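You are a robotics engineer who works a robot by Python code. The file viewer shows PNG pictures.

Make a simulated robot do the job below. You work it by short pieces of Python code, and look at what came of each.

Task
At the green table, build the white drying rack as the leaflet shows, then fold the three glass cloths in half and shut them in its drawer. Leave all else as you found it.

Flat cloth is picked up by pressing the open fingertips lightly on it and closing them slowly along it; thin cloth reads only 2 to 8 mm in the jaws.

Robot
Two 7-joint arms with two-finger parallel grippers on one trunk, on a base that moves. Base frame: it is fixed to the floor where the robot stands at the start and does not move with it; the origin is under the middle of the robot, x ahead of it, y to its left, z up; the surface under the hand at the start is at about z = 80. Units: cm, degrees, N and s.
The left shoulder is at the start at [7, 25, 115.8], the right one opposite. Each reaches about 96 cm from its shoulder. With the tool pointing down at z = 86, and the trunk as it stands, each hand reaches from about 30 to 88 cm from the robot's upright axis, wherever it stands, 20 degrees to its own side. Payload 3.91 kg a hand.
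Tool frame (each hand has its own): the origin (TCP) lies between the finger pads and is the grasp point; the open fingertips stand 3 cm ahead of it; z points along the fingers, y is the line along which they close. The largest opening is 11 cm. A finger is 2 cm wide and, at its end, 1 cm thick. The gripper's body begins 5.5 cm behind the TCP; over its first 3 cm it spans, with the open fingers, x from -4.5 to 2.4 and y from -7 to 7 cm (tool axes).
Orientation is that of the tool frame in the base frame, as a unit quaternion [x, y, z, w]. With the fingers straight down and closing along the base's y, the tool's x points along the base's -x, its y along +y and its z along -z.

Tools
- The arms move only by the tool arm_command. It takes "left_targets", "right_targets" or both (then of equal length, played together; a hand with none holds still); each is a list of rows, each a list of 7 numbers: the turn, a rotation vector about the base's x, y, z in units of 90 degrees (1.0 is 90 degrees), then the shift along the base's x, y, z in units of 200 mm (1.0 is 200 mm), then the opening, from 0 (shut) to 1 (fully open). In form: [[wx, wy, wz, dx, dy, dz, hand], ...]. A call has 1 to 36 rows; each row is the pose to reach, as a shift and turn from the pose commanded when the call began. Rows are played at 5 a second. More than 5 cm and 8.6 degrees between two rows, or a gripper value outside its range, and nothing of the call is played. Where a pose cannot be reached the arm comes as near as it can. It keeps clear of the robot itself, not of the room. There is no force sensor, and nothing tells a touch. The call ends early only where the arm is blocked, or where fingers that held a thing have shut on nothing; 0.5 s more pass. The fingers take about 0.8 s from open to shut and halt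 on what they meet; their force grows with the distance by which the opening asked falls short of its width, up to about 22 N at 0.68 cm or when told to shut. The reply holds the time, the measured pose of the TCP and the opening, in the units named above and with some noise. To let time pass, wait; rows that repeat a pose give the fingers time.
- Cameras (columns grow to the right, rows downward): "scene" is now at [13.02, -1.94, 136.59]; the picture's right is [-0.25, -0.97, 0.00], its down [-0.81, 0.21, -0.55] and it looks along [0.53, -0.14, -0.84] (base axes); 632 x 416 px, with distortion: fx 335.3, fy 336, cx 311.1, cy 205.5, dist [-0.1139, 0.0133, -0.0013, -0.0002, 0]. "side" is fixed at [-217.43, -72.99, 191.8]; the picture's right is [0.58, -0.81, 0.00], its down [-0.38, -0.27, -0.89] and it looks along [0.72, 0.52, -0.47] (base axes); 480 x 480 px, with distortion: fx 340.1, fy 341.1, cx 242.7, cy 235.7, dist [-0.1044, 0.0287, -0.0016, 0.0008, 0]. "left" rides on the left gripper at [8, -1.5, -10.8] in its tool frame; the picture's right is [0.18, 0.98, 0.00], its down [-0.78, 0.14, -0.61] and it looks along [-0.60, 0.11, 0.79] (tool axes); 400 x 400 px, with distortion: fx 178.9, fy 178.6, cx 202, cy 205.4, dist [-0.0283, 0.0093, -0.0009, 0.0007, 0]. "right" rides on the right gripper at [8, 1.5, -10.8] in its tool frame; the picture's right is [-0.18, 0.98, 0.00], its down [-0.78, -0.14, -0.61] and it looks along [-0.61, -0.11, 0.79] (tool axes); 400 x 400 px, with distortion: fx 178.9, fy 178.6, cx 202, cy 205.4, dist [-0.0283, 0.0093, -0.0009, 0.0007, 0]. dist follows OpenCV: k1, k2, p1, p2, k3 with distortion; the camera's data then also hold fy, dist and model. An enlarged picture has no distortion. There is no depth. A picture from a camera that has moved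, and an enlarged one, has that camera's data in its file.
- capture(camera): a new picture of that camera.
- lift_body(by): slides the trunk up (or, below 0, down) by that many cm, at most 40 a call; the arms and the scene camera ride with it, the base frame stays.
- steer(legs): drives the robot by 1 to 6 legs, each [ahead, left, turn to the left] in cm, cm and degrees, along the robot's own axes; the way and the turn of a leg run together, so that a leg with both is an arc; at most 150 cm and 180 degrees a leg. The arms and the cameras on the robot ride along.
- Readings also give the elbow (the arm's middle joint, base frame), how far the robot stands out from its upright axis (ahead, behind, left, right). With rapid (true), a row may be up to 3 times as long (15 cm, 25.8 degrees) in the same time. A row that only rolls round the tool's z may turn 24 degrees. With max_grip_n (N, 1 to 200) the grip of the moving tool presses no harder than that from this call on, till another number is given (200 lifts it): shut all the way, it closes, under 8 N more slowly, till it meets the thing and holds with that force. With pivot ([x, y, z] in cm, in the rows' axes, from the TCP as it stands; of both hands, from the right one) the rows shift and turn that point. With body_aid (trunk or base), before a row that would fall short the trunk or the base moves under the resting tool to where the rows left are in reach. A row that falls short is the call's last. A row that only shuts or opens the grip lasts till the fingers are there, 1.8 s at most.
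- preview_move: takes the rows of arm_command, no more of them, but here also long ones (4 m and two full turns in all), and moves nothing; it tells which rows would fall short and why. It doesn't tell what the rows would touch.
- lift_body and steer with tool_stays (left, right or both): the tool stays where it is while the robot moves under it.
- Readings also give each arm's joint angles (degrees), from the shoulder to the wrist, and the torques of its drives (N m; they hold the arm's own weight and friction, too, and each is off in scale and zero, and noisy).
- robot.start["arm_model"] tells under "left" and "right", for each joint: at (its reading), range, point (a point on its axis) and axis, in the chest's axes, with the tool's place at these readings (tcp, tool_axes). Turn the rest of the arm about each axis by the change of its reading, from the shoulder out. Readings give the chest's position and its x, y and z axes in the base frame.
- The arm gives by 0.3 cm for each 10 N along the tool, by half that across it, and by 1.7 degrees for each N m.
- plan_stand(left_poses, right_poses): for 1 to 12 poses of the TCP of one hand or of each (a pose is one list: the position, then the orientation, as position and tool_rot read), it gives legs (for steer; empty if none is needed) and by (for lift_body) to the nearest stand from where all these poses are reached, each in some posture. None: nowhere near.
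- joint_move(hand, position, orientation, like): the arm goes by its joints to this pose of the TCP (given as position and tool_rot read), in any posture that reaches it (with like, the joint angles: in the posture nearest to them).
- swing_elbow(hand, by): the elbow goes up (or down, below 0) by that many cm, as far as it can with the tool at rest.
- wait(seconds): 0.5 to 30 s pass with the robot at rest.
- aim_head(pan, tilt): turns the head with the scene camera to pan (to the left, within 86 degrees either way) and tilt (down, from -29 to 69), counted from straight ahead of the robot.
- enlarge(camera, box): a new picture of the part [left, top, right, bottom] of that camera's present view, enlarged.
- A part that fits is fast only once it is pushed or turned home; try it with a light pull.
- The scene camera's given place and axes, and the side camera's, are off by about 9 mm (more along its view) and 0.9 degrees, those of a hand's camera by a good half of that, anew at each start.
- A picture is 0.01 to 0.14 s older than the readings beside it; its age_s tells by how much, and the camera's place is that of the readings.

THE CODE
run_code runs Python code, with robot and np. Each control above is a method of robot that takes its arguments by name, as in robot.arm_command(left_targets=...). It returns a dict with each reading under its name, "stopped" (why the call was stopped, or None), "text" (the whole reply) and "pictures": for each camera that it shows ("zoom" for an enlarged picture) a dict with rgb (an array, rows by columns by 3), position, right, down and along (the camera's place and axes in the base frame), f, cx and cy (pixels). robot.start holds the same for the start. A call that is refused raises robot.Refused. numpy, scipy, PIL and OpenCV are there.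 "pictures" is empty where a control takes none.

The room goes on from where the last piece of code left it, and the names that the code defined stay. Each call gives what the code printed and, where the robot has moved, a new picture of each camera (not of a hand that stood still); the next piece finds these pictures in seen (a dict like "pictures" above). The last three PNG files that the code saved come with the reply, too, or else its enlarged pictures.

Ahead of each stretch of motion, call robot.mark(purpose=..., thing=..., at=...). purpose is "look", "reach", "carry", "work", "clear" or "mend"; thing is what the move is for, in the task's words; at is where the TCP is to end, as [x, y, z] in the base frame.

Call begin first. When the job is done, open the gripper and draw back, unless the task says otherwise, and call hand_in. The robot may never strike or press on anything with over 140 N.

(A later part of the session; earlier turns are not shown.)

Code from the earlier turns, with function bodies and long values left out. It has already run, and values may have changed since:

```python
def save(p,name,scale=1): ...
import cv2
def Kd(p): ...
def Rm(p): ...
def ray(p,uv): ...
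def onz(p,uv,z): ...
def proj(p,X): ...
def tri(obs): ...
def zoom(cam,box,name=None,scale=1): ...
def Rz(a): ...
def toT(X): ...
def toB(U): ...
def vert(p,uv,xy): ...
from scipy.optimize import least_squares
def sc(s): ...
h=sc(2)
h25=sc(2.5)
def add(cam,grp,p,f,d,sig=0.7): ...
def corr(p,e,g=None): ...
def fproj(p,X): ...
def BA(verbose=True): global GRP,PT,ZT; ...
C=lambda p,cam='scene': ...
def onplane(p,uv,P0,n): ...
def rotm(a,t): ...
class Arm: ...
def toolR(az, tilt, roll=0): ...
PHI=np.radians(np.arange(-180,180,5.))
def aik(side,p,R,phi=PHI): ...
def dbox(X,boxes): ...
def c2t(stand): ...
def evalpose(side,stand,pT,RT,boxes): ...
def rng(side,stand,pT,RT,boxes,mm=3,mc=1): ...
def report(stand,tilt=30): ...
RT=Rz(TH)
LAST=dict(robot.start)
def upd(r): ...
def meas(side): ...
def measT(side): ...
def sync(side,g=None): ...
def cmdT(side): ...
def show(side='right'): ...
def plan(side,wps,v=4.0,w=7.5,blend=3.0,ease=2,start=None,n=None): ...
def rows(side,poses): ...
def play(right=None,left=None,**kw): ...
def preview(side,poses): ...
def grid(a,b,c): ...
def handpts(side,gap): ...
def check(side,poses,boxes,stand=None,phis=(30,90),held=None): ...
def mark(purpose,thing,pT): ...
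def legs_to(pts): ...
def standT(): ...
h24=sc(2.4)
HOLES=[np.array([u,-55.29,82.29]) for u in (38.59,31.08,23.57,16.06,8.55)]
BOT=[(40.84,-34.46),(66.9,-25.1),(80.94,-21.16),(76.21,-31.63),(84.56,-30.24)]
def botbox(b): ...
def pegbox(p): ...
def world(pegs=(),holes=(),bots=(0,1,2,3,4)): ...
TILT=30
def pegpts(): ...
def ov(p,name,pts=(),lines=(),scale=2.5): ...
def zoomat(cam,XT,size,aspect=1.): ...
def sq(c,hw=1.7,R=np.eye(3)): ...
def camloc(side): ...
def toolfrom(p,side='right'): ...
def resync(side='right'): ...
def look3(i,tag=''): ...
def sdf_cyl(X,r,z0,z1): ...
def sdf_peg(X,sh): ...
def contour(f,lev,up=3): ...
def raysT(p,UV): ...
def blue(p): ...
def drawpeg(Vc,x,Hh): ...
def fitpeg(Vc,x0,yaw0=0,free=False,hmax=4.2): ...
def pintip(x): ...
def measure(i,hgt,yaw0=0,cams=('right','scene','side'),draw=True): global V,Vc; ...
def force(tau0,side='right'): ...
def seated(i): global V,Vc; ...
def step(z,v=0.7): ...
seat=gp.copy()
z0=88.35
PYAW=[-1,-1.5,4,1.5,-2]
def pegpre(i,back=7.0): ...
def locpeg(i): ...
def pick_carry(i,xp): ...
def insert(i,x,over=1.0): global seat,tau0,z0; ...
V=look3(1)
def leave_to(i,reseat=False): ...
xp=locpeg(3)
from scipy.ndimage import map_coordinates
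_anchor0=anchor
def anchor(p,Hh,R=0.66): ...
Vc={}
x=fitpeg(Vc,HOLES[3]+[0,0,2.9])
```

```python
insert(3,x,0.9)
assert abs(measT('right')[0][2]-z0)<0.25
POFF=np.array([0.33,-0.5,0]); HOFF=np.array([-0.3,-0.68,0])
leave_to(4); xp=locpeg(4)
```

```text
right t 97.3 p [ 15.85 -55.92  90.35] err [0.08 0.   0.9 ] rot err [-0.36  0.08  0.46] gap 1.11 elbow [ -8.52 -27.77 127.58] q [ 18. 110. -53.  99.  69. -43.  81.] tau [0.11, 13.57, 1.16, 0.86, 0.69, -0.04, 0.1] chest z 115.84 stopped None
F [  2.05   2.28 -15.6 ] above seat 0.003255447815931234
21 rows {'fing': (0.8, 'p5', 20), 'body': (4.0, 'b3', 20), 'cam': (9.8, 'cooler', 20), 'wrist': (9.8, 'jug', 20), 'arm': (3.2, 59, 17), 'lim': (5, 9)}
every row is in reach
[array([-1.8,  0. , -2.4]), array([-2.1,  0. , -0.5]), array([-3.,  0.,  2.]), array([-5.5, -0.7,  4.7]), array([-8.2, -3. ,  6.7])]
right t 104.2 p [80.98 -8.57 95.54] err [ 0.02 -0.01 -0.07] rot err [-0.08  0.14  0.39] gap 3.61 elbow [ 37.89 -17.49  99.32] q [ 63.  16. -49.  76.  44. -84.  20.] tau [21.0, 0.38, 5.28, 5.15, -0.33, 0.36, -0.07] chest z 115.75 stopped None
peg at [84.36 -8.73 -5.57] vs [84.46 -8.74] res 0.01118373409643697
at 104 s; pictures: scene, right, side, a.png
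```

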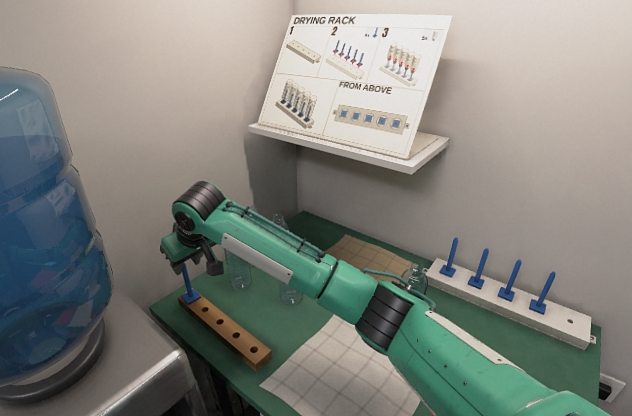

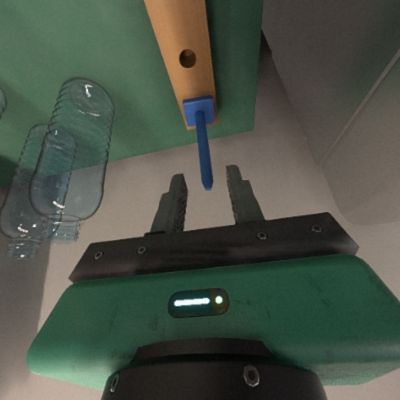

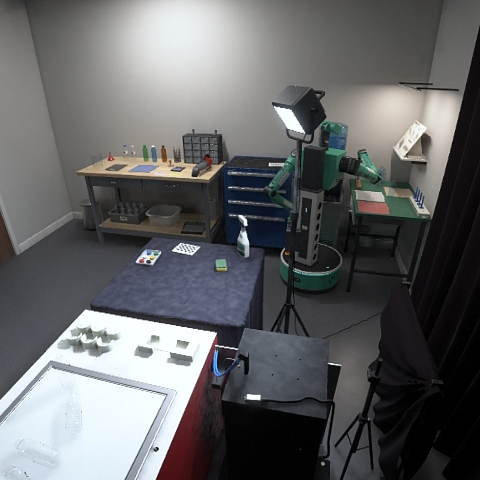

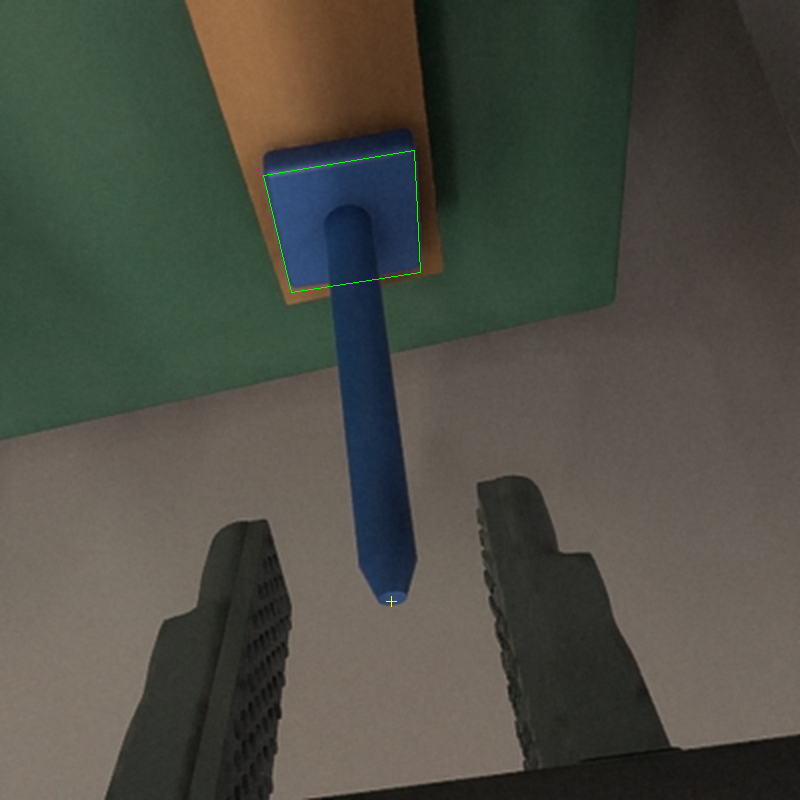

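```python
i=4
g=np.array([xp[0]-0.03,xp[1]+0.06,89.55]); Rp=toolR(xp[2],TILT)
ps=plan('right',[(g,Rp,0.3)],v=2.2); ps+=[(g,Rp,0.0)]
mark('reach','fifth peg',g); play(right=ps); show()
assert 0.9<LAST['right_finger_gap']<1.3
hv=HOLES[i]+HOFF; hv[2]=89.95+3.4; Rh=toolR(-90,TILT)
ps=plan('right',[(g+[0,0,4.5],None,None,1.6),([62,-11,95],toolR(-14,TILT),None),([42,-21,95],toolR(-35,TILT),None),([25,-38,95],toolR(-66,TILT),None),([10,-49,95],toolR(-87,TILT),None),(hv,Rh,None,3)],v=4.5)
check('right',ps[3:],world(holes=range(i)),phis=(50,110),held=pegpts()); t=preview('right',ps); print(t); assert 'every' in t
mark('carry','fifth peg',hv); play(right=ps); show()
x=measure(4,3.1)
```

```text
right t 106.5 p [84.36 -8.64 89.47] err [ 0.03  0.03 -0.08] rot err [-0.15 -0.09  0.31] gap 1.11 elbow [ 39.24 -15.05  98.31] q [ 62.  12. -51.  66.  40. -76.  19.] tau [21.17, -1.56, 4.81, 6.29, -0.31, 0.3, -0.03] chest z 115.75 stopped None
24 rows {'fing': (2.4, 'b1', 12), 'body': (2.7, 'b3', 0), 'cam': (9.3, 'cooler', 1), 'wrist': (8.3, 'wall', 23), 'held': (1.4, 'rack', 23), 'arm': (3.2, 59, 2), 'lim': (8, 11)}
every row is in reach
right t 113.1 p [  8.3  -55.98  93.34] err [ 0.05 -0.01 -0.01] rot err [0.09 0.25 0.48] gap 1.11 elbow [ -9.7  -24.34 133.62] q [ 18. 120. -63. 100.  79. -32.  73.] tau [2.6, 24.53, 4.83, -4.06, -0.26, 0.13, -0.24] chest z 115.8 stopped None
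right [  8.27 -56.09   0.68  48.  ] scene [  8.45 -55.31   0.67  59.  ] side [  8.5  -55.32   0.66  60.  ] fit [  8.54 -55.43  85.41   1.03   0.23  -0.02] median res [0.014, 0.02, 0.064] [260, 260, 260]
tip offset [-0.02 -0.11  1.19] flange offset [-0.01 -0.14  3.12]
at 113 s; pictures: scene, right, side, a.png
```

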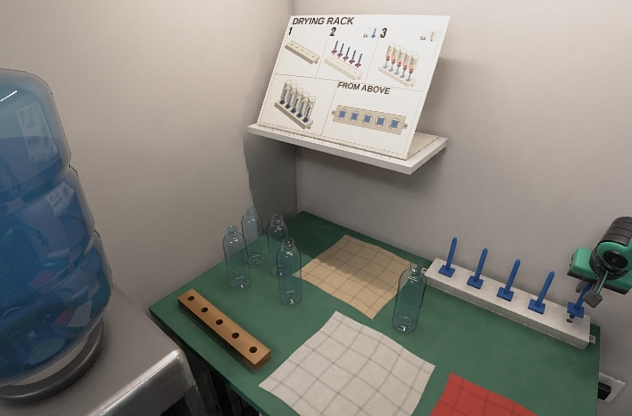

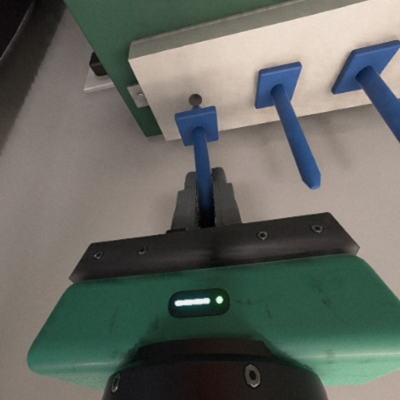

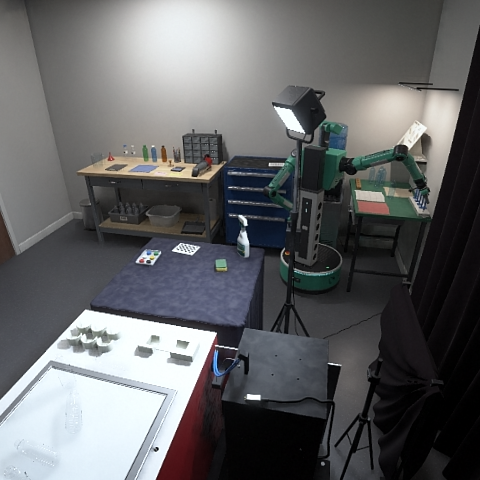

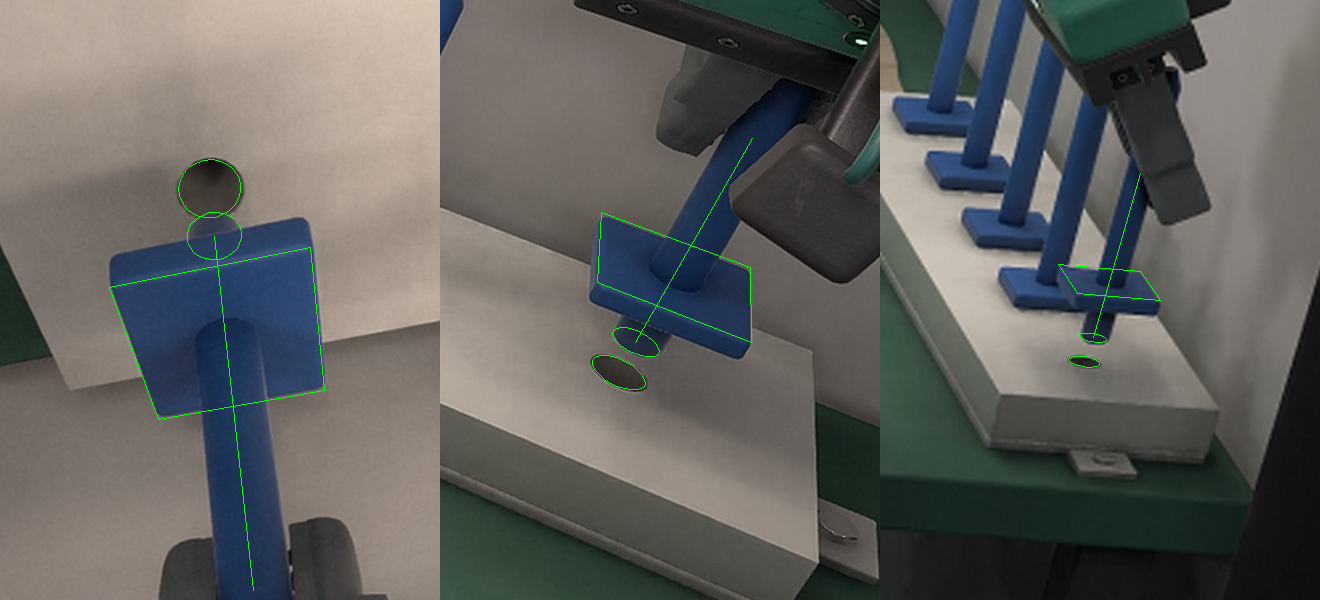

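```python
Yb=zoom('scene',[205,195,325,315],'a.png',2.4)
Yc=zoom('scene',[370,225,480,340],'b.png',2.4)
insert(4,x,0.9)
s=np.array([seat[0],seat[1],z0-0.05]); ps=plan('right',[(s,None,None)],v=1.2,ease=0); ps+=[(s,ps[-1][1],0.3)]
mark('clear','fifth peg',s); play(right=ps); show()
Ysb=zoom('side',[360,160,410,210],'c.png',2)
```

```text
right t 115.0 p [  8.26 -55.81  90.28] err [-0.01  0.03  0.89] rot err [-0.65  0.26  0.25] gap 1.11 elbow [ -9.43 -25.52 131.71] q [ 18. 117. -64. 100.  72. -31.  80.] tau [-0.85, 13.71, 0.81, -0.65, 0.41, -0.06, 0.14] chest z 115.83 stopped None
F [  1.34  -1.93 -18.45] above seat -0.007339350707496806
right t 115.9 p [  8.36 -55.8   90.23] err [ 0.1   0.05 -0.01] rot err [0.1  0.19 0.23] gap 3.31 elbow [ -9.41 -25.44 131.78] q [ 18. 117. -64. 100.  74. -31.  78.] tau [3.16, 24.98, 4.96, -4.0, -0.31, 0.09, -0.13] chest z 115.78 stopped None
at 116 s; pictures: scene, right, side, a.png, b.png, c.png
```

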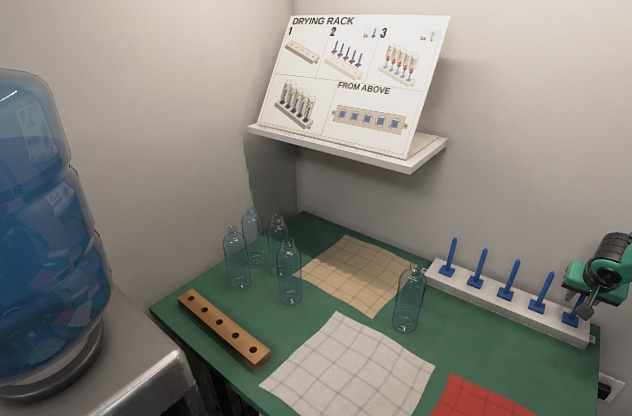

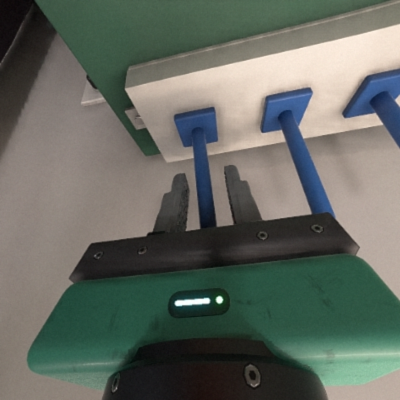

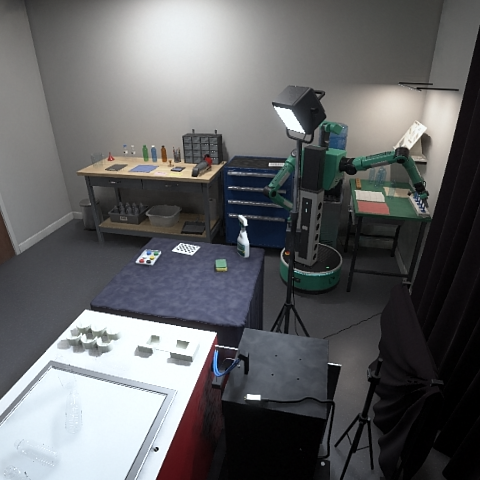

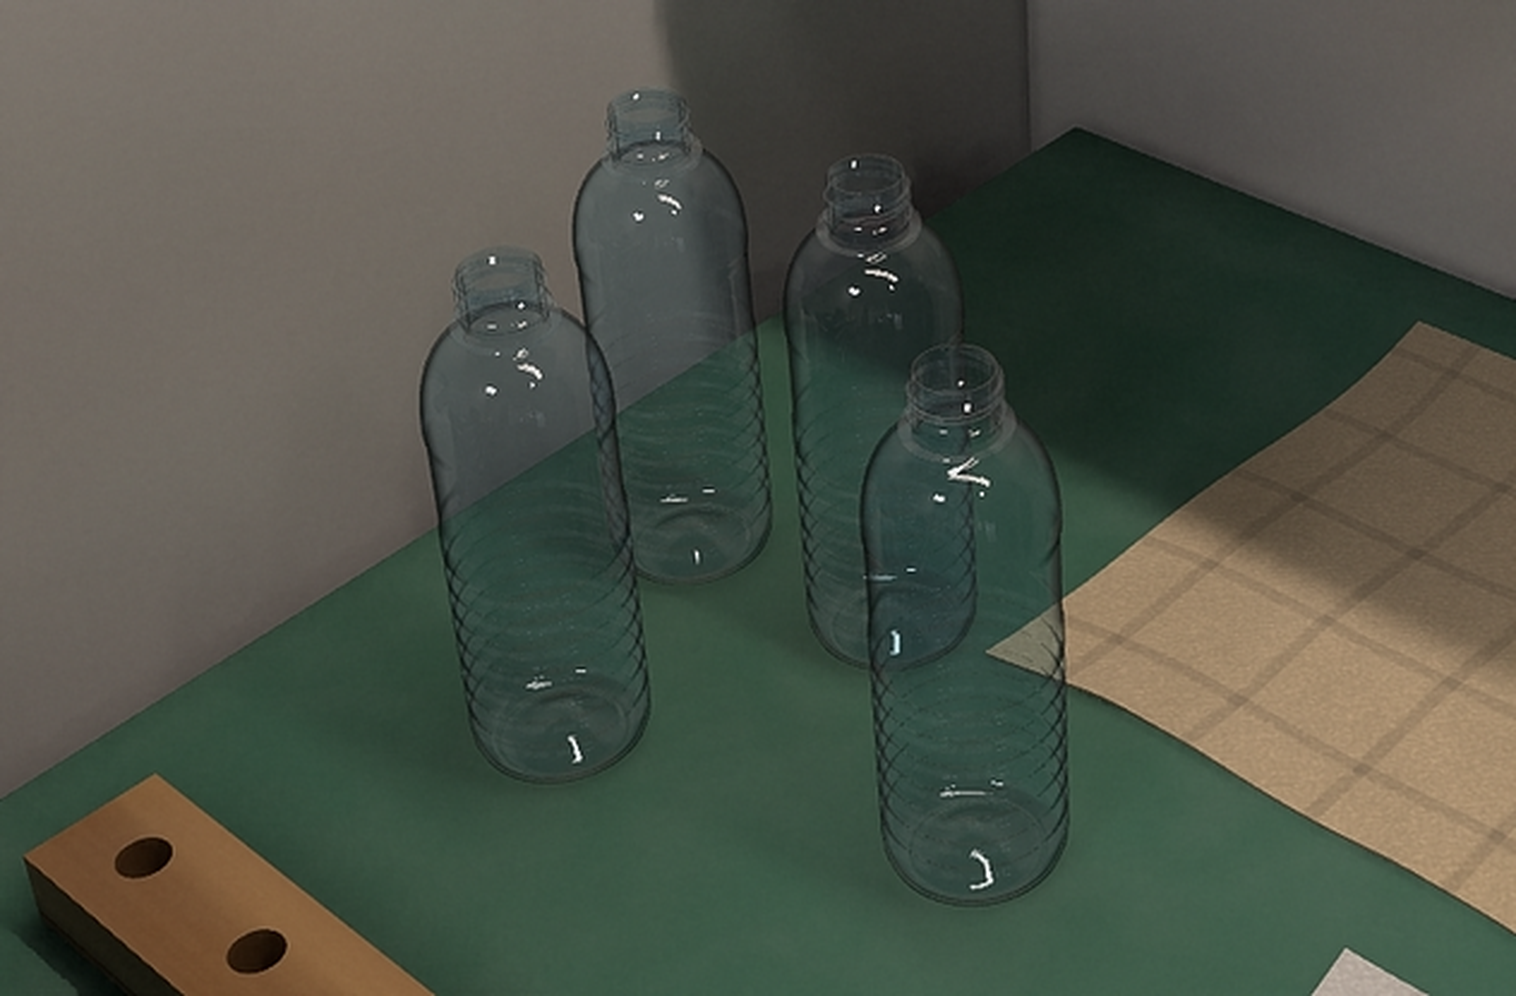

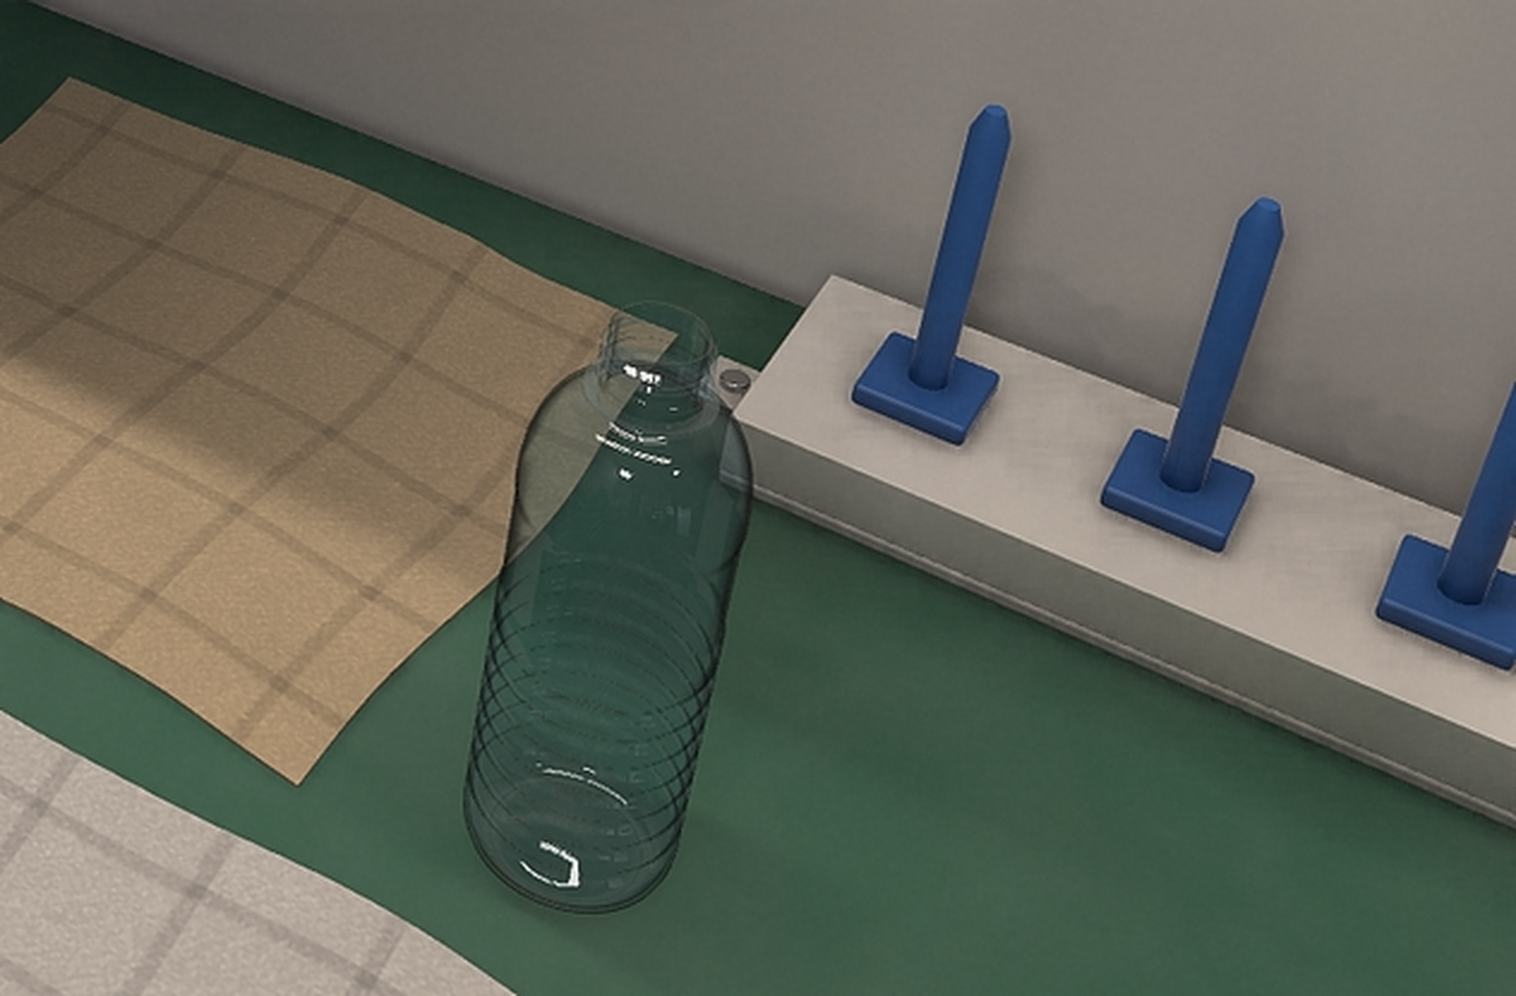

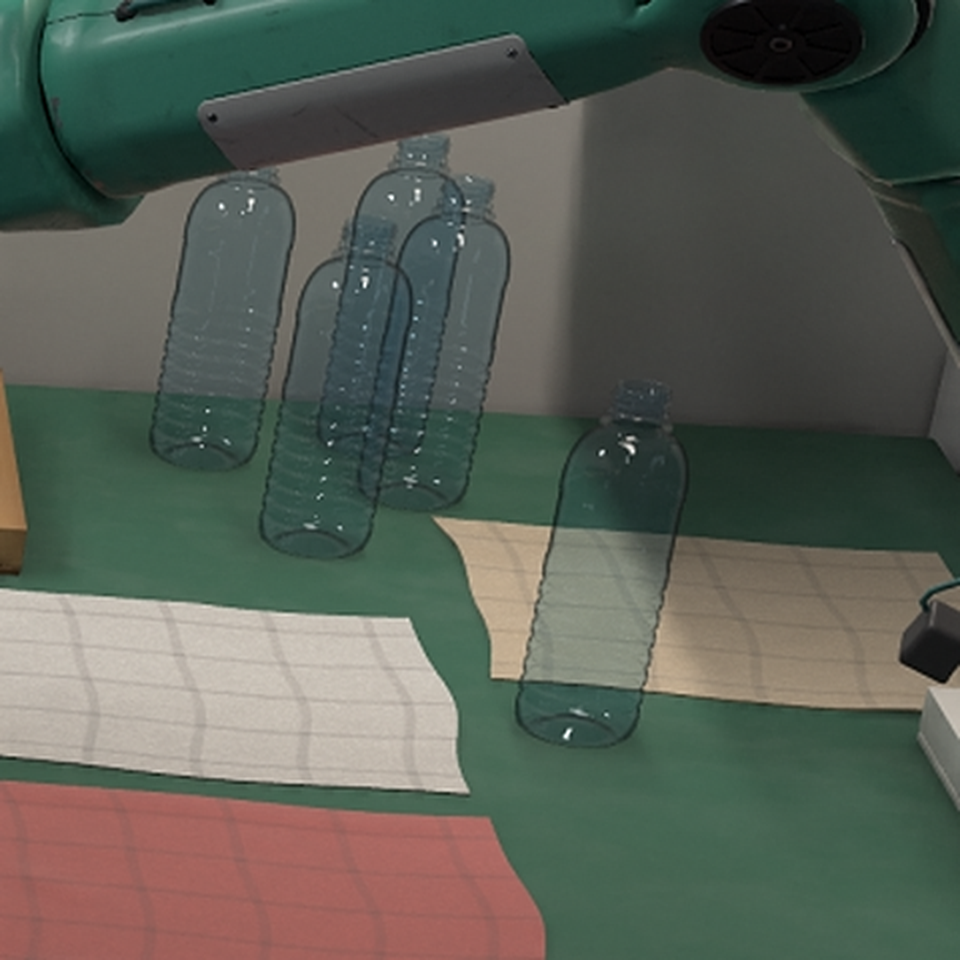

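```python
yb,yc,ysb=C(Yb),C(Yc),C(Ysb,'side')
for n,p,uv in (('B1',yc,(662,334)),('B2',yb,(955,371)),('B3',yb,(499,270)),('B4',yb,(868,177)),('B5',yb,(646,110))): print(n,toT(onz(p,h24(*uv),97.1)))
print('B1',toT(tri([(yc,h24(662,334)),(ysb,h(646,386))])[0]),'B2',toT(tri([(yb,h24(955,371)),(ysb,h(370,222))])[0]))
print('chk',toT(onz(yb,h24(986,652),79.65)),toT(PT['t1']),toT(onz(yc,h24(298,785),79.65)),toT(PT['t4']))
def width(p,c,uvs):
    o=toT(p['position']); n=np.r_[(np.array(c)-o[:2]),0]; n/=np.linalg.norm(n); X=[toT(onplane(p,h24(*uv),toB([*c,0]),RT@n)) for uv in uvs]; t=np.array([-n[1],n[0],0])
    print([(round(float((x-[*c,0])@t),2),round(float(x[2]),1)) for x in X])
width(yc,BOT[0],[(515,490),(753,490),(503,570),(733,590),(485,670),(712,700),(464,800),(684,820),(613,320),(713,348)])
pf=C(zoom('right',[130,140,290,240],'a.png',2.5),'right'); pt,Rt=toolfrom(pf)
print(LAST['right_finger_gap'])
```

```text
B1 [ 40.81 -34.7   97.1 ]
B2 [ 66.95 -25.45  97.1 ]
B3 [ 80.76 -21.15  97.1 ]
B4 [ 75.88 -31.51  97.1 ]
B5 [ 84.35 -30.21  97.1 ]
B1 [ 40.78 -34.62  97.22] B2 [ 66.82 -25.3   97.21]
chk [ 72.44 -32.17  79.65] [ 72.37 -32.15  79.65] [ 47.44 -31.71  79.65] [ 47.41 -31.73  79.71]
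[(2.68, 91.4), (-2.86, 93.2), (2.66, 88.6), (-2.9, 89.9), (2.7, 85.0), (-2.97, 86.1), (2.69, 80.1), (-2.94, 81.6), (1.07, 97.4), (-1.3, 97.2)]
3.31
at 116 s; pictures: a.png
```

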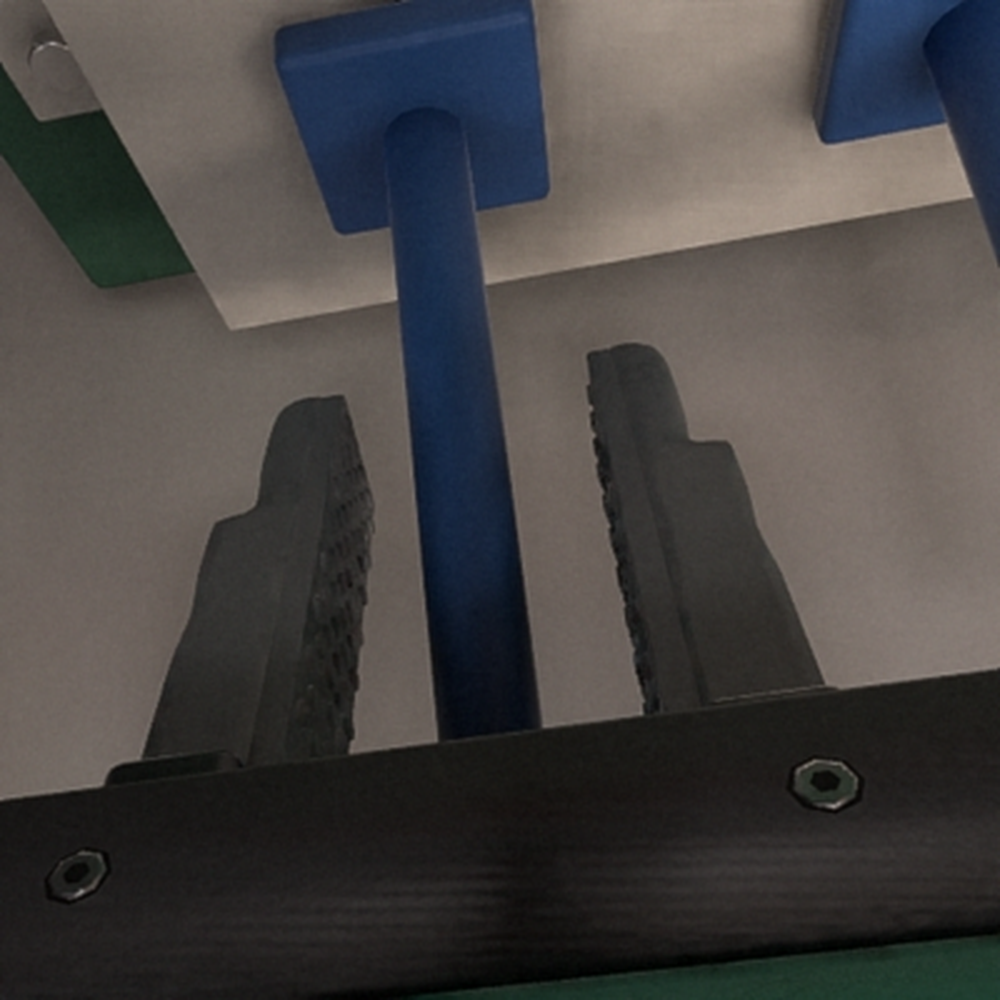

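```python
for uv in [(590,352),(655,347),(690,440),(733,441),(760,530),(782,572),(825,685),(645,712),(343,396),(282,405),(256,510),(215,521),(143,757)]:
    print(uv,Rt.T@(toT(onplane(pf,h25(*uv),toB(pt+Rt@[1,0,0]),RT@Rt[:,0]))-pt))
BOT=[(40.8,-34.62),(66.88,-25.35),(80.85,-21.15),(76.0,-31.55),(84.45,-30.22)]
def simulate(side,poses,q0=None,stand=None,k=0.0,every=2):
    Rc,tc=c2t(stand or standT()); q=np.array(LAST[side+'_joint angles'] if q0 is None else q0,float); out=[]
    for i,(p,R,g) in enumerate(poses):
        o=aik(side,Rc.T@(p-tc),Rc.T@R)
        if o is None: print(i,'far'); continue
        Q,m,E,W,S=o; ph=np.tile(np.degrees(PHI),2); cost=((Q-q)**2).sum(1)+k*(ph-60)**2+1e4*(m<2); j=cost.argmin(); q=Q[j]
        if i%every==0 or i==len(poses)-1: print(i,p,'phi',ph[j].round(),'q',q.round().astype(int),'E',(Rc@E[j]+tc).round(),'m',m[j].round())
    return q
BZ=88.4; AX=1.5; MOUTH=97.2-BZ
def botpts():
    an=np.radians(np.arange(0,360,45)); return np.concatenate([np.c_[np.full(8,x),r*np.cos(an),AX+r*np.sin(an)] for x,r in((MOUTH,1.3),(MOUTH-2.2,1.6),(MOUTH-4,2.8),(0,2.8),(-4,2.8),(79.5-BZ,2.8))])
def botgrasp(i,az):
    R=toolR(az,90,-180); g=np.array([*BOT[i],BZ])-R[:,2]*AX; return g,R
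g,Rg=botgrasp(0,-45); pre=g-Rg[:,2]*8; s=cmdT('right')[0]
ps=plan('right',[(s+[0,3.2,4.2],None,None,2.5),([12,-46,98],toolR(-80,45,-15),.4),([22,-38,100],toolR(-65,70,-85),.6),([31,-29,95],toolR(-50,88,-160),.8),(pre,Rg,.82)],w=8)
check('right',ps[2:],world(holes=range(5)),phis=(50,110)); print(preview('right',ps)); q=simulate('right',ps,k=.3)
```

```text
(590, 352) [1.   2.13 3.39]
(655, 347) [1.   2.99 3.22]
(690, 440) [1.   3.04 0.71]
(733, 441) [1.   3.5  0.54]
(760, 530) [ 1.    3.42 -1.25]
(782, 572) [ 1.    3.47 -1.99]
(825, 685) [ 1.    3.46 -3.62]
(645, 712) [ 1.    1.9  -3.67]
(343, 396) [ 1.   -1.35  3.28]
(282, 405) [ 1.   -2.24  3.31]
(256, 510) [ 1.   -2.24  0.63]
(215, 521) [ 1.   -2.74  0.52]
(143, 757) [ 1.   -2.76 -3.41]
29 rows {'fing': (1.0, 'h5', 0), 'body': (4.4, 'table', 28), 'cam': (12.7, 'h5', 0), 'wrist': (3.1, 'table', 28), 'arm': (0.8, 50, 28), 'lim': (2, 20)}
right hand would fall short: row 27 (row 27: joint 3, 6 at its end (1 is at the shoulder); short by 0.3 cm and 18.0 degrees; another posture of the arm reaches the last pose; with body_aid the robot looks for a place from which the rows are in reach)
0 [  8.26 -55.45  90.75] phi 135.0 q [ 24 116 -66 100  73 -34  78] E [-11. -25. 131.] m 31.0
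2 [  8.46 -52.82  93.94] phi 125.0 q [ 39 118 -72 106  71 -44  75] E [-15. -22. 130.] m 29.0
4 [ 10.22 -49.16  96.31] phi 115.0 q [ 56 121 -80 117  55 -50  72] E [-19. -20. 127.] m 26.0
6 [ 12.26 -45.93  97.94] phi 105.0 q [ 73 122 -89 126  42 -56  63] E [-22. -18. 122.] m 18.0
8 [ 14.22 -44.23  98.44] phi 105.0 q [ 73 121 -91 131  31 -60  57] E [-22. -18. 121.] m 13.0
10 [ 16.11 -42.71  98.82] phi 105.0 q [ 75 120 -94 134  22 -63  49] E [-22. -19. 121.] m 10.0
12 [ 18.06 -41.15  99.21] phi 105.0 q [ 76 119 -97 137  13 -64  39] E [-21. -20. 120.] m 7.0
14 [ 19.95 -39.64  99.59] phi 105.0 q [  77  117 -100  139    5  -64   28] E [-21. -20. 119.] m 5.0
16 [ 21.88 -38.06  99.84] phi 105.0 q [  79  117 -103  141   -2  -62   16] E [-21. -21. 119.] m 3.0
18 [ 23.64 -36.36  99.09] phi 105.0 q [  83  113 -111  142  -11  -68    6] E [-19. -22. 117.] m 2.0
20 [ 25.43 -34.57  98.1 ] phi 105.0 q [  90  110 -123  142  -21  -72   -7] E [-17. -24. 115.] m 2.0
22 [ 27.16 -32.84  97.13] phi 105.0 q [  98  107 -135  142  -30  -75  -19] E [-16. -25. 113.] m 2.0
24 [ 28.95 -31.05  96.14] phi 110.0 q [  96  101 -138  141  -37  -78  -29] E [-13. -27. 114.] m 3.0
26 [ 30.72 -29.37  94.95] phi 115.0 q [  91   96 -138  140  -42  -81  -39] E [-10. -29. 114.] m 4.0
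28 [ 32.95 -28.3   90.82] phi 115.0 q [-14  85 -38 134 -49 -81 -52] E [ -7. -30. 111.] m 10.0
30 [ 34.08 -27.9   88.4 ] phi 105.0 q [-25  76 -25 131 -55 -73 -64] E [ -9. -28. 105.] m 13.0
at 116 s; pictures: scene, side
```

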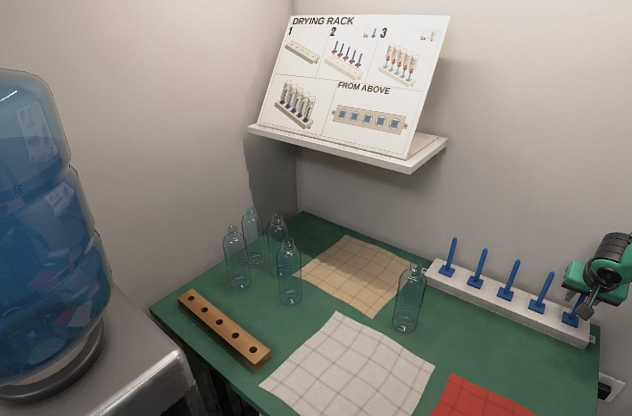

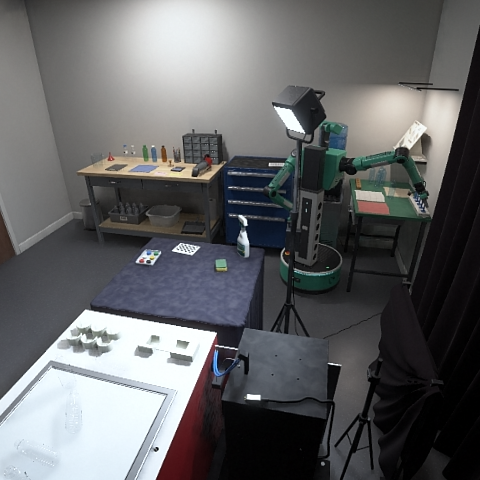

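```python
cands={}
for az in (-30,-45,-60):
    g,Rg=botgrasp(0,az); pre=g-Rg[:,2]*7.5
    cands['A',az]=[(s+[0,3.2,4.2],None,None,2.5),([18,-46,97],toolR(-75,35,-10),.4),([27,-38,96],toolR(-55,55,-50),.5),(pre+[-2,1,6],toolR(az,80,-130),.8),(pre,Rg,.82)]
    cands['B',az]=[(s+[0,3.2,4.2],None,None,2.5),([14,-47,96],toolR(-70,50,-10),.4),([24,-41,94],toolR(-40,75,-70),.5),(pre+[-3,-2,4],toolR(az,88,-150),.8),(pre,Rg,.82)]
for k,w in cands.items():
    ps=plan('right',w,w=8); print(k,preview('right',ps)[:170]); check('right',ps[2:],world(holes=range(5)),phis=(60,110))
```

```text
('A', -30) every row is in reach
31 rows {'fing': (0.7, 'h5', 0), 'body': (4.4, 'table', 29), 'cam': (12.9, 'h5', 0), 'wrist': (3.1, 'table', 30), 'arm': (2.6, 59, 30), 'lim': (5, 16)}
('B', -30) every row is in reach
31 rows {'fing': (0.5, 'h5', 1), 'body': (4.4, 'table', 30), 'cam': (9.5, 'table', 12), 'wrist': (3.1, 'table', 30), 'arm': (2.6, 59, 30), 'lim': (15, 25)}
('A', -45) right hand would fall short: row 28, 29, 30, 31, 32 (row 28: the arm would meet the robot's body; short by 0.5 cm and 162.0 degrees; another posture of the arm reaches th
30 rows {'fing': (0.7, 'h5', 0), 'body': (4.4, 'table', 28), 'cam': (12.9, 'h5', 0), 'wrist': (3.1, 'table', 29), 'arm': (2.7, 59, 29), 'lim': (2, 21)}
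('B', -45) right hand would fall short: row 29, 30, 31, 32, 33 (row 29: the arm would meet the robot's body; short by 0.5 cm and 143.0 degrees; another posture of the arm reaches th
31 rows {'fing': (0.5, 'h5', 1), 'body': (4.4, 'table', 29), 'cam': (9.5, 'table', 12), 'wrist': (3.1, 'table', 30), 'arm': (2.7, 59, 30), 'lim': (9, 23)}
('A', -60) right hand would fall short: row 29, 30, 31, 32 (row 29: the arm would meet the robot's body; short by 0.2 cm and 56.0 degrees; another posture of the arm reaches the las
30 rows {'fing': (0.8, 'h5', 0), 'body': (4.4, 'table', 28), 'cam': (12.7, 'h5', 0), 'wrist': (3.1, 'table', 29), 'arm': (2.2, 59, 29), 'lim': (1, 20)}
('B', -60) right hand would fall short: row 30, 31, 32, 33 (row 30: the arm would meet the robot's body; short by 0.3 cm and 67.0 degrees; another posture of the arm reaches the las
31 rows {'fing': (0.5, 'h5', 1), 'body': (4.4, 'table', 29), 'cam': (9.5, 'table', 12), 'wrist': (3.1, 'table', 30), 'arm': (2.2, 59, 30), 'lim': (7, 22)}
at 116 s; pictures: scene, side
```

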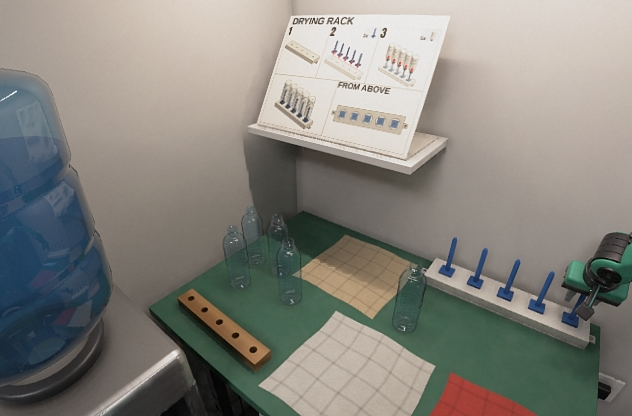

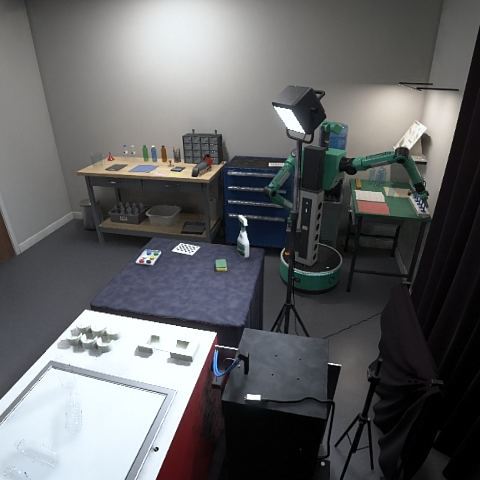

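```python
g,Rg=botgrasp(0,-30); pre=g-Rg[:,2]*7
w=[(s+[0,3.6,4.6],None,None,2.5),([14,-46,97],toolR(-70,50,-10),.4),([24,-40,95],toolR(-42,75,-70),.5),(pre+[-2.5,-1.5,4.5],toolR(-30,88,-150),.8),(pre+[0,0,1.5],Rg,.82)]
ps=plan('right',w,w=8); t=preview('right',ps); print(t); assert 'every' in t
print([np.round(R.T@(s+[0,0,3.3]-p),1) for p,R,_ in ps[:6]]); check('right',ps[4:],world(holes=range(5)),phis=(60,110)); q=simulate('right',ps,k=.3,every=4)
mark('reach','first bottle',g); play(right=ps); show()
def botlines(c,z0=79.5,up=1,R=np.eye(3)):
    an=np.linspace(0,2*np.pi,33); return [[np.array([c[0],c[1],z0])+R@[r*np.cos(a),r*np.sin(a),up*z] for a in an] for z,r in ((1,2.8),(12.5,2.8),(17.7,1.2))]
Hb=zoom('right',[90,20,310,240]); ov(C(Hb,'right'),'a.png',lines=botlines(BOT[0]))
```

```text
every row is in reach
[array([-1.7, -0. , -2.2]), array([-2. , -0. , -0.4]), array([-2.4, -0.2,  1.9]), array([-2.9, -1.2,  3.8]), array([-3. , -3.2,  5.1]), array([-2.5, -5.2,  6.3])]
29 rows {'fing': (1.8, 'h5', 0), 'body': (5.6, 'table', 21), 'cam': (10.6, 'table', 10), 'wrist': (4.6, 'table', 28), 'arm': (3.5, 59, 28), 'lim': (14, 22)}
0 [  8.26 -55.45  90.74] phi 135.0 q [ 24 116 -66 100  73 -34  78] E [-11. -25. 131.] m 31.0
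4 [ 10.47 -49.84  95.67] phi 115.0 q [ 57 120 -81 116  55 -48  73] E [-19. -20. 126.] m 27.0
8 [ 15.28 -45.23  96.74] phi 100.0 q [  86  123 -102  128   28  -48   58] E [-24. -17. 117.] m 16.0
12 [ 19.27 -42.84  95.95] phi 100.0 q [  93  123 -114  130    2  -41   46] E [-24. -17. 114.] m 14.0
16 [ 23.21 -40.47  95.16] phi 100.0 q [  98  123 -123  129  -19  -29   32] E [-23. -17. 112.] m 15.0
20 [ 26.14 -37.49  94.35] phi 100.0 q [ 103  121 -133  130  -39  -32   16] E [-22. -18. 110.] m 14.0
24 [ 28.81 -34.37  93.54] phi 100.0 q [ 109  119 -142  130  -55  -35   -6] E [-21. -19. 108.] m 5.0
28 [ 31.44 -31.58  92.29] phi 115.0 q [  95  106 -140  129  -65  -48  -22] E [-16. -25. 113.] m 7.0
32 [ 33.44 -30.37  89.9 ] phi 125.0 q [  79   94 -132  127  -65  -62  -43] E [ -9. -30. 115.] m 15.0
right t 122.8 p [ 33.55 -30.4   89.95] err [ 0.11 -0.03  0.05] rot err [-0.25  0.22 -0.22] gap 9.06 elbow [ -6.96 -30.57 116.49] q [ 25.  94. -81. 128. -64. -66. -42.] tau [3.47, 17.4, 4.02, 3.48, -0.66, -0.54, -0.06] chest z 115.8 stopped None
at 123 s; pictures: scene, right, side, a.png
```

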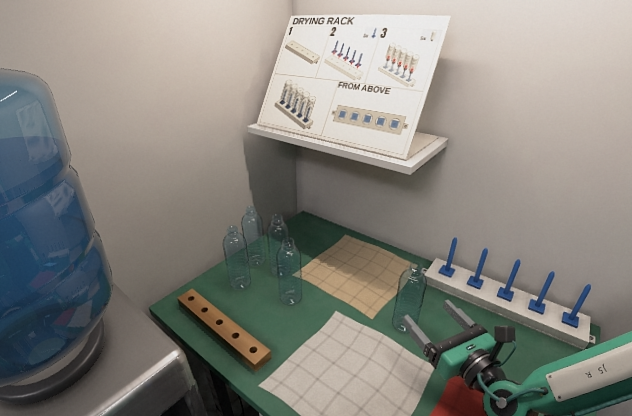

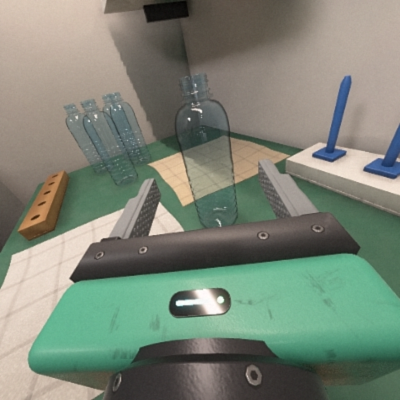

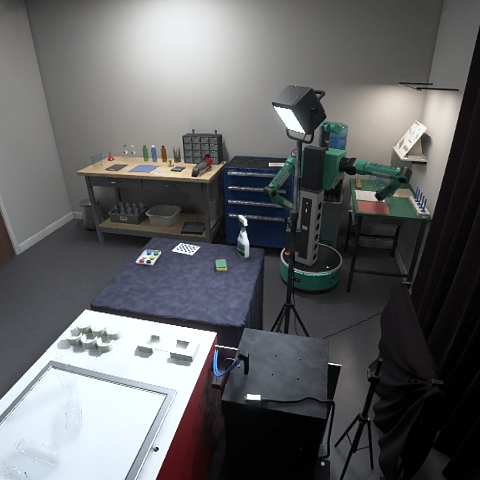

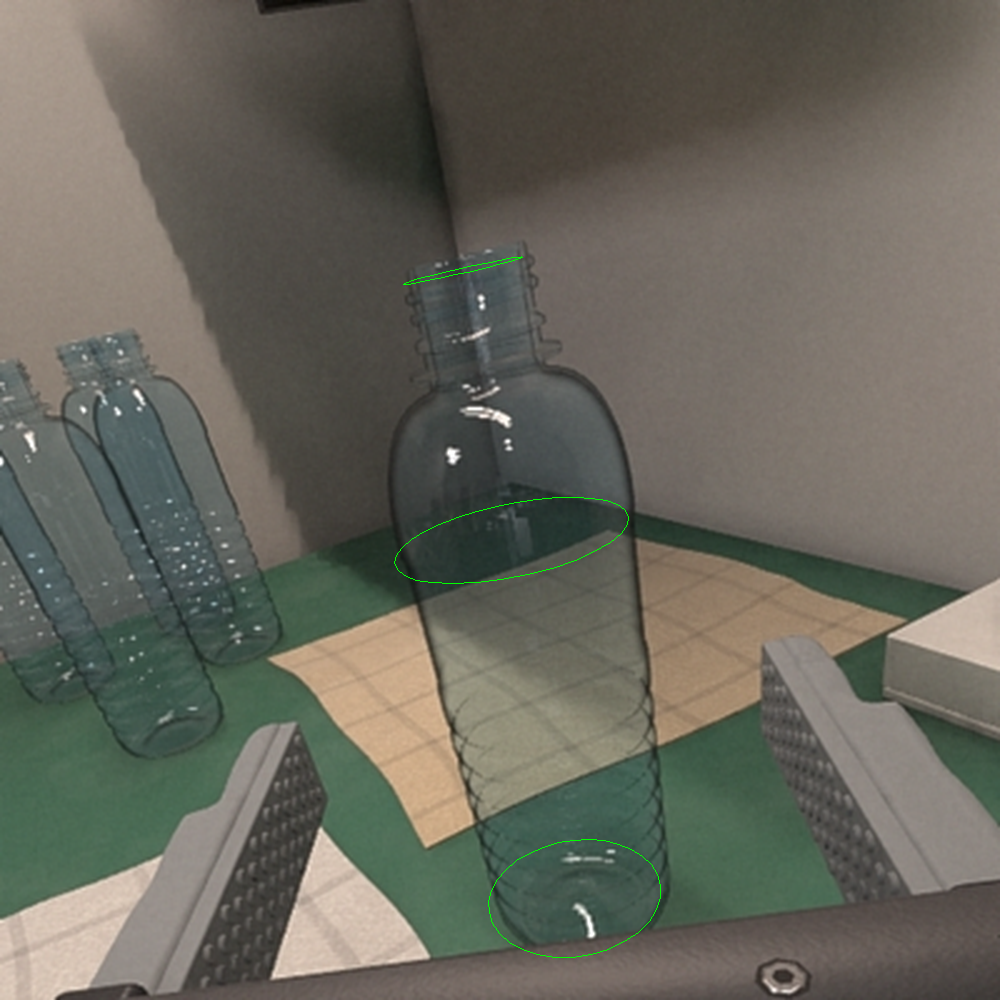

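```python
g=g+Rg[:,1]*0.12+[0,0,0.15]-np.array([.1,-.03,0])
ps=plan('right',[(g-Rg[:,2]*3,Rg,.78),(g,Rg,.72)],v=2.2); ps+=[(g,Rg,0.)]
mark('reach','first bottle',g); play(right=ps,max_grip_n=8); show()
Hb=zoom('right',[90,0,310,240]); save(Hb,'a.png',2)
Rpl=toolR(-90,90,0)
def bothover(j,off=(-0.4,-0.5)): return np.array([HOLES[j][0]+off[0],HOLES[j][1]+AX+off[1],93.36+MOUTH+1.3])
hv=bothover(0)
w=[(g+[0,0,4],None,None,2),([39,-36,98],toolR(-48,90,-120),None),([38.4,-42,103],toolR(-76,90,-45),None),([38.2,-48,104.3],Rpl,None),(hv,Rpl,None,2.5)]
ps=plan('right',w,w=8); t=preview('right',ps); print(t)
check('right',ps[2:],world(holes=range(5),bots=(1,2,3,4)),phis=(60,130),held=botpts()); q=simulate('right',ps,k=.3,every=4)
```

```text
right t 127.0 p [ 39.39 -33.97  88.56] err [ 0.05 -0.02  0.01] rot err [-0.04  0.29  0.1 ] gap 5.39 elbow [ -4.69 -31.32 112.38] q [ 28.  87. -76. 119. -60. -58. -44.] tau [6.57, 18.54, 4.61, 3.05, -0.73, -0.55, -0.08] chest z 115.8 stopped None
every row is in reach
29 rows {'fing': (4.7, 'wall', 28), 'body': (3.6, 'bracket', 27), 'cam': (9.4, 'h1', 28), 'wrist': (6.8, 'table', 0), 'held': (1.3, 'h1', 28), 'arm': (4.1, 59, 0), 'lim': (16, 9)}
0 [ 39.34 -33.94  89.01] phi 115.0 q [  0  85 -45 119 -60 -55 -45] E [ -6. -31. 111.] m 25.0
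4 [ 39.26 -34.43  93.85] phi 95.0 q [-36  73   5 124 -51 -45 -49] E [-11. -27. 105.] m 20.0
8 [ 39.09 -35.46  96.57] phi 70.0 q [-25  55   9 127 -35 -43 -49] E [-12. -21.  95.] m 17.0
12 [ 38.89 -37.1   98.91] phi 50.0 q [-15  41  12 128 -28 -47 -42] E [ -7. -16.  86.] m 16.0
16 [ 38.65 -39.46 100.88] phi 40.0 q [ -7  35  11 126 -34 -55 -18] E [ -2. -15.  83.] m 18.0
20 [ 38.42 -41.88 102.81] phi 40.0 q [  2  38   7 123 -33 -71  10] E [  2. -18.  85.] m 21.0
24 [ 38.28 -45.63 103.79] phi 40.0 q [  8  39   4 116 -38 -77  41] E [  5. -20.  86.] m 28.0
28 [ 38.19 -51.93 103.78] phi 45.0 q [ 14  45   1 106 -35 -78  64] E [  5. -24.  89.] m 37.0
30 [ 38.19 -54.29 103.46] phi 45.0 q [ 15  46   1 102 -34 -75  65] E [  6. -24.  90.] m 40.0
at 127 s; pictures: scene, right, side, a.png
```

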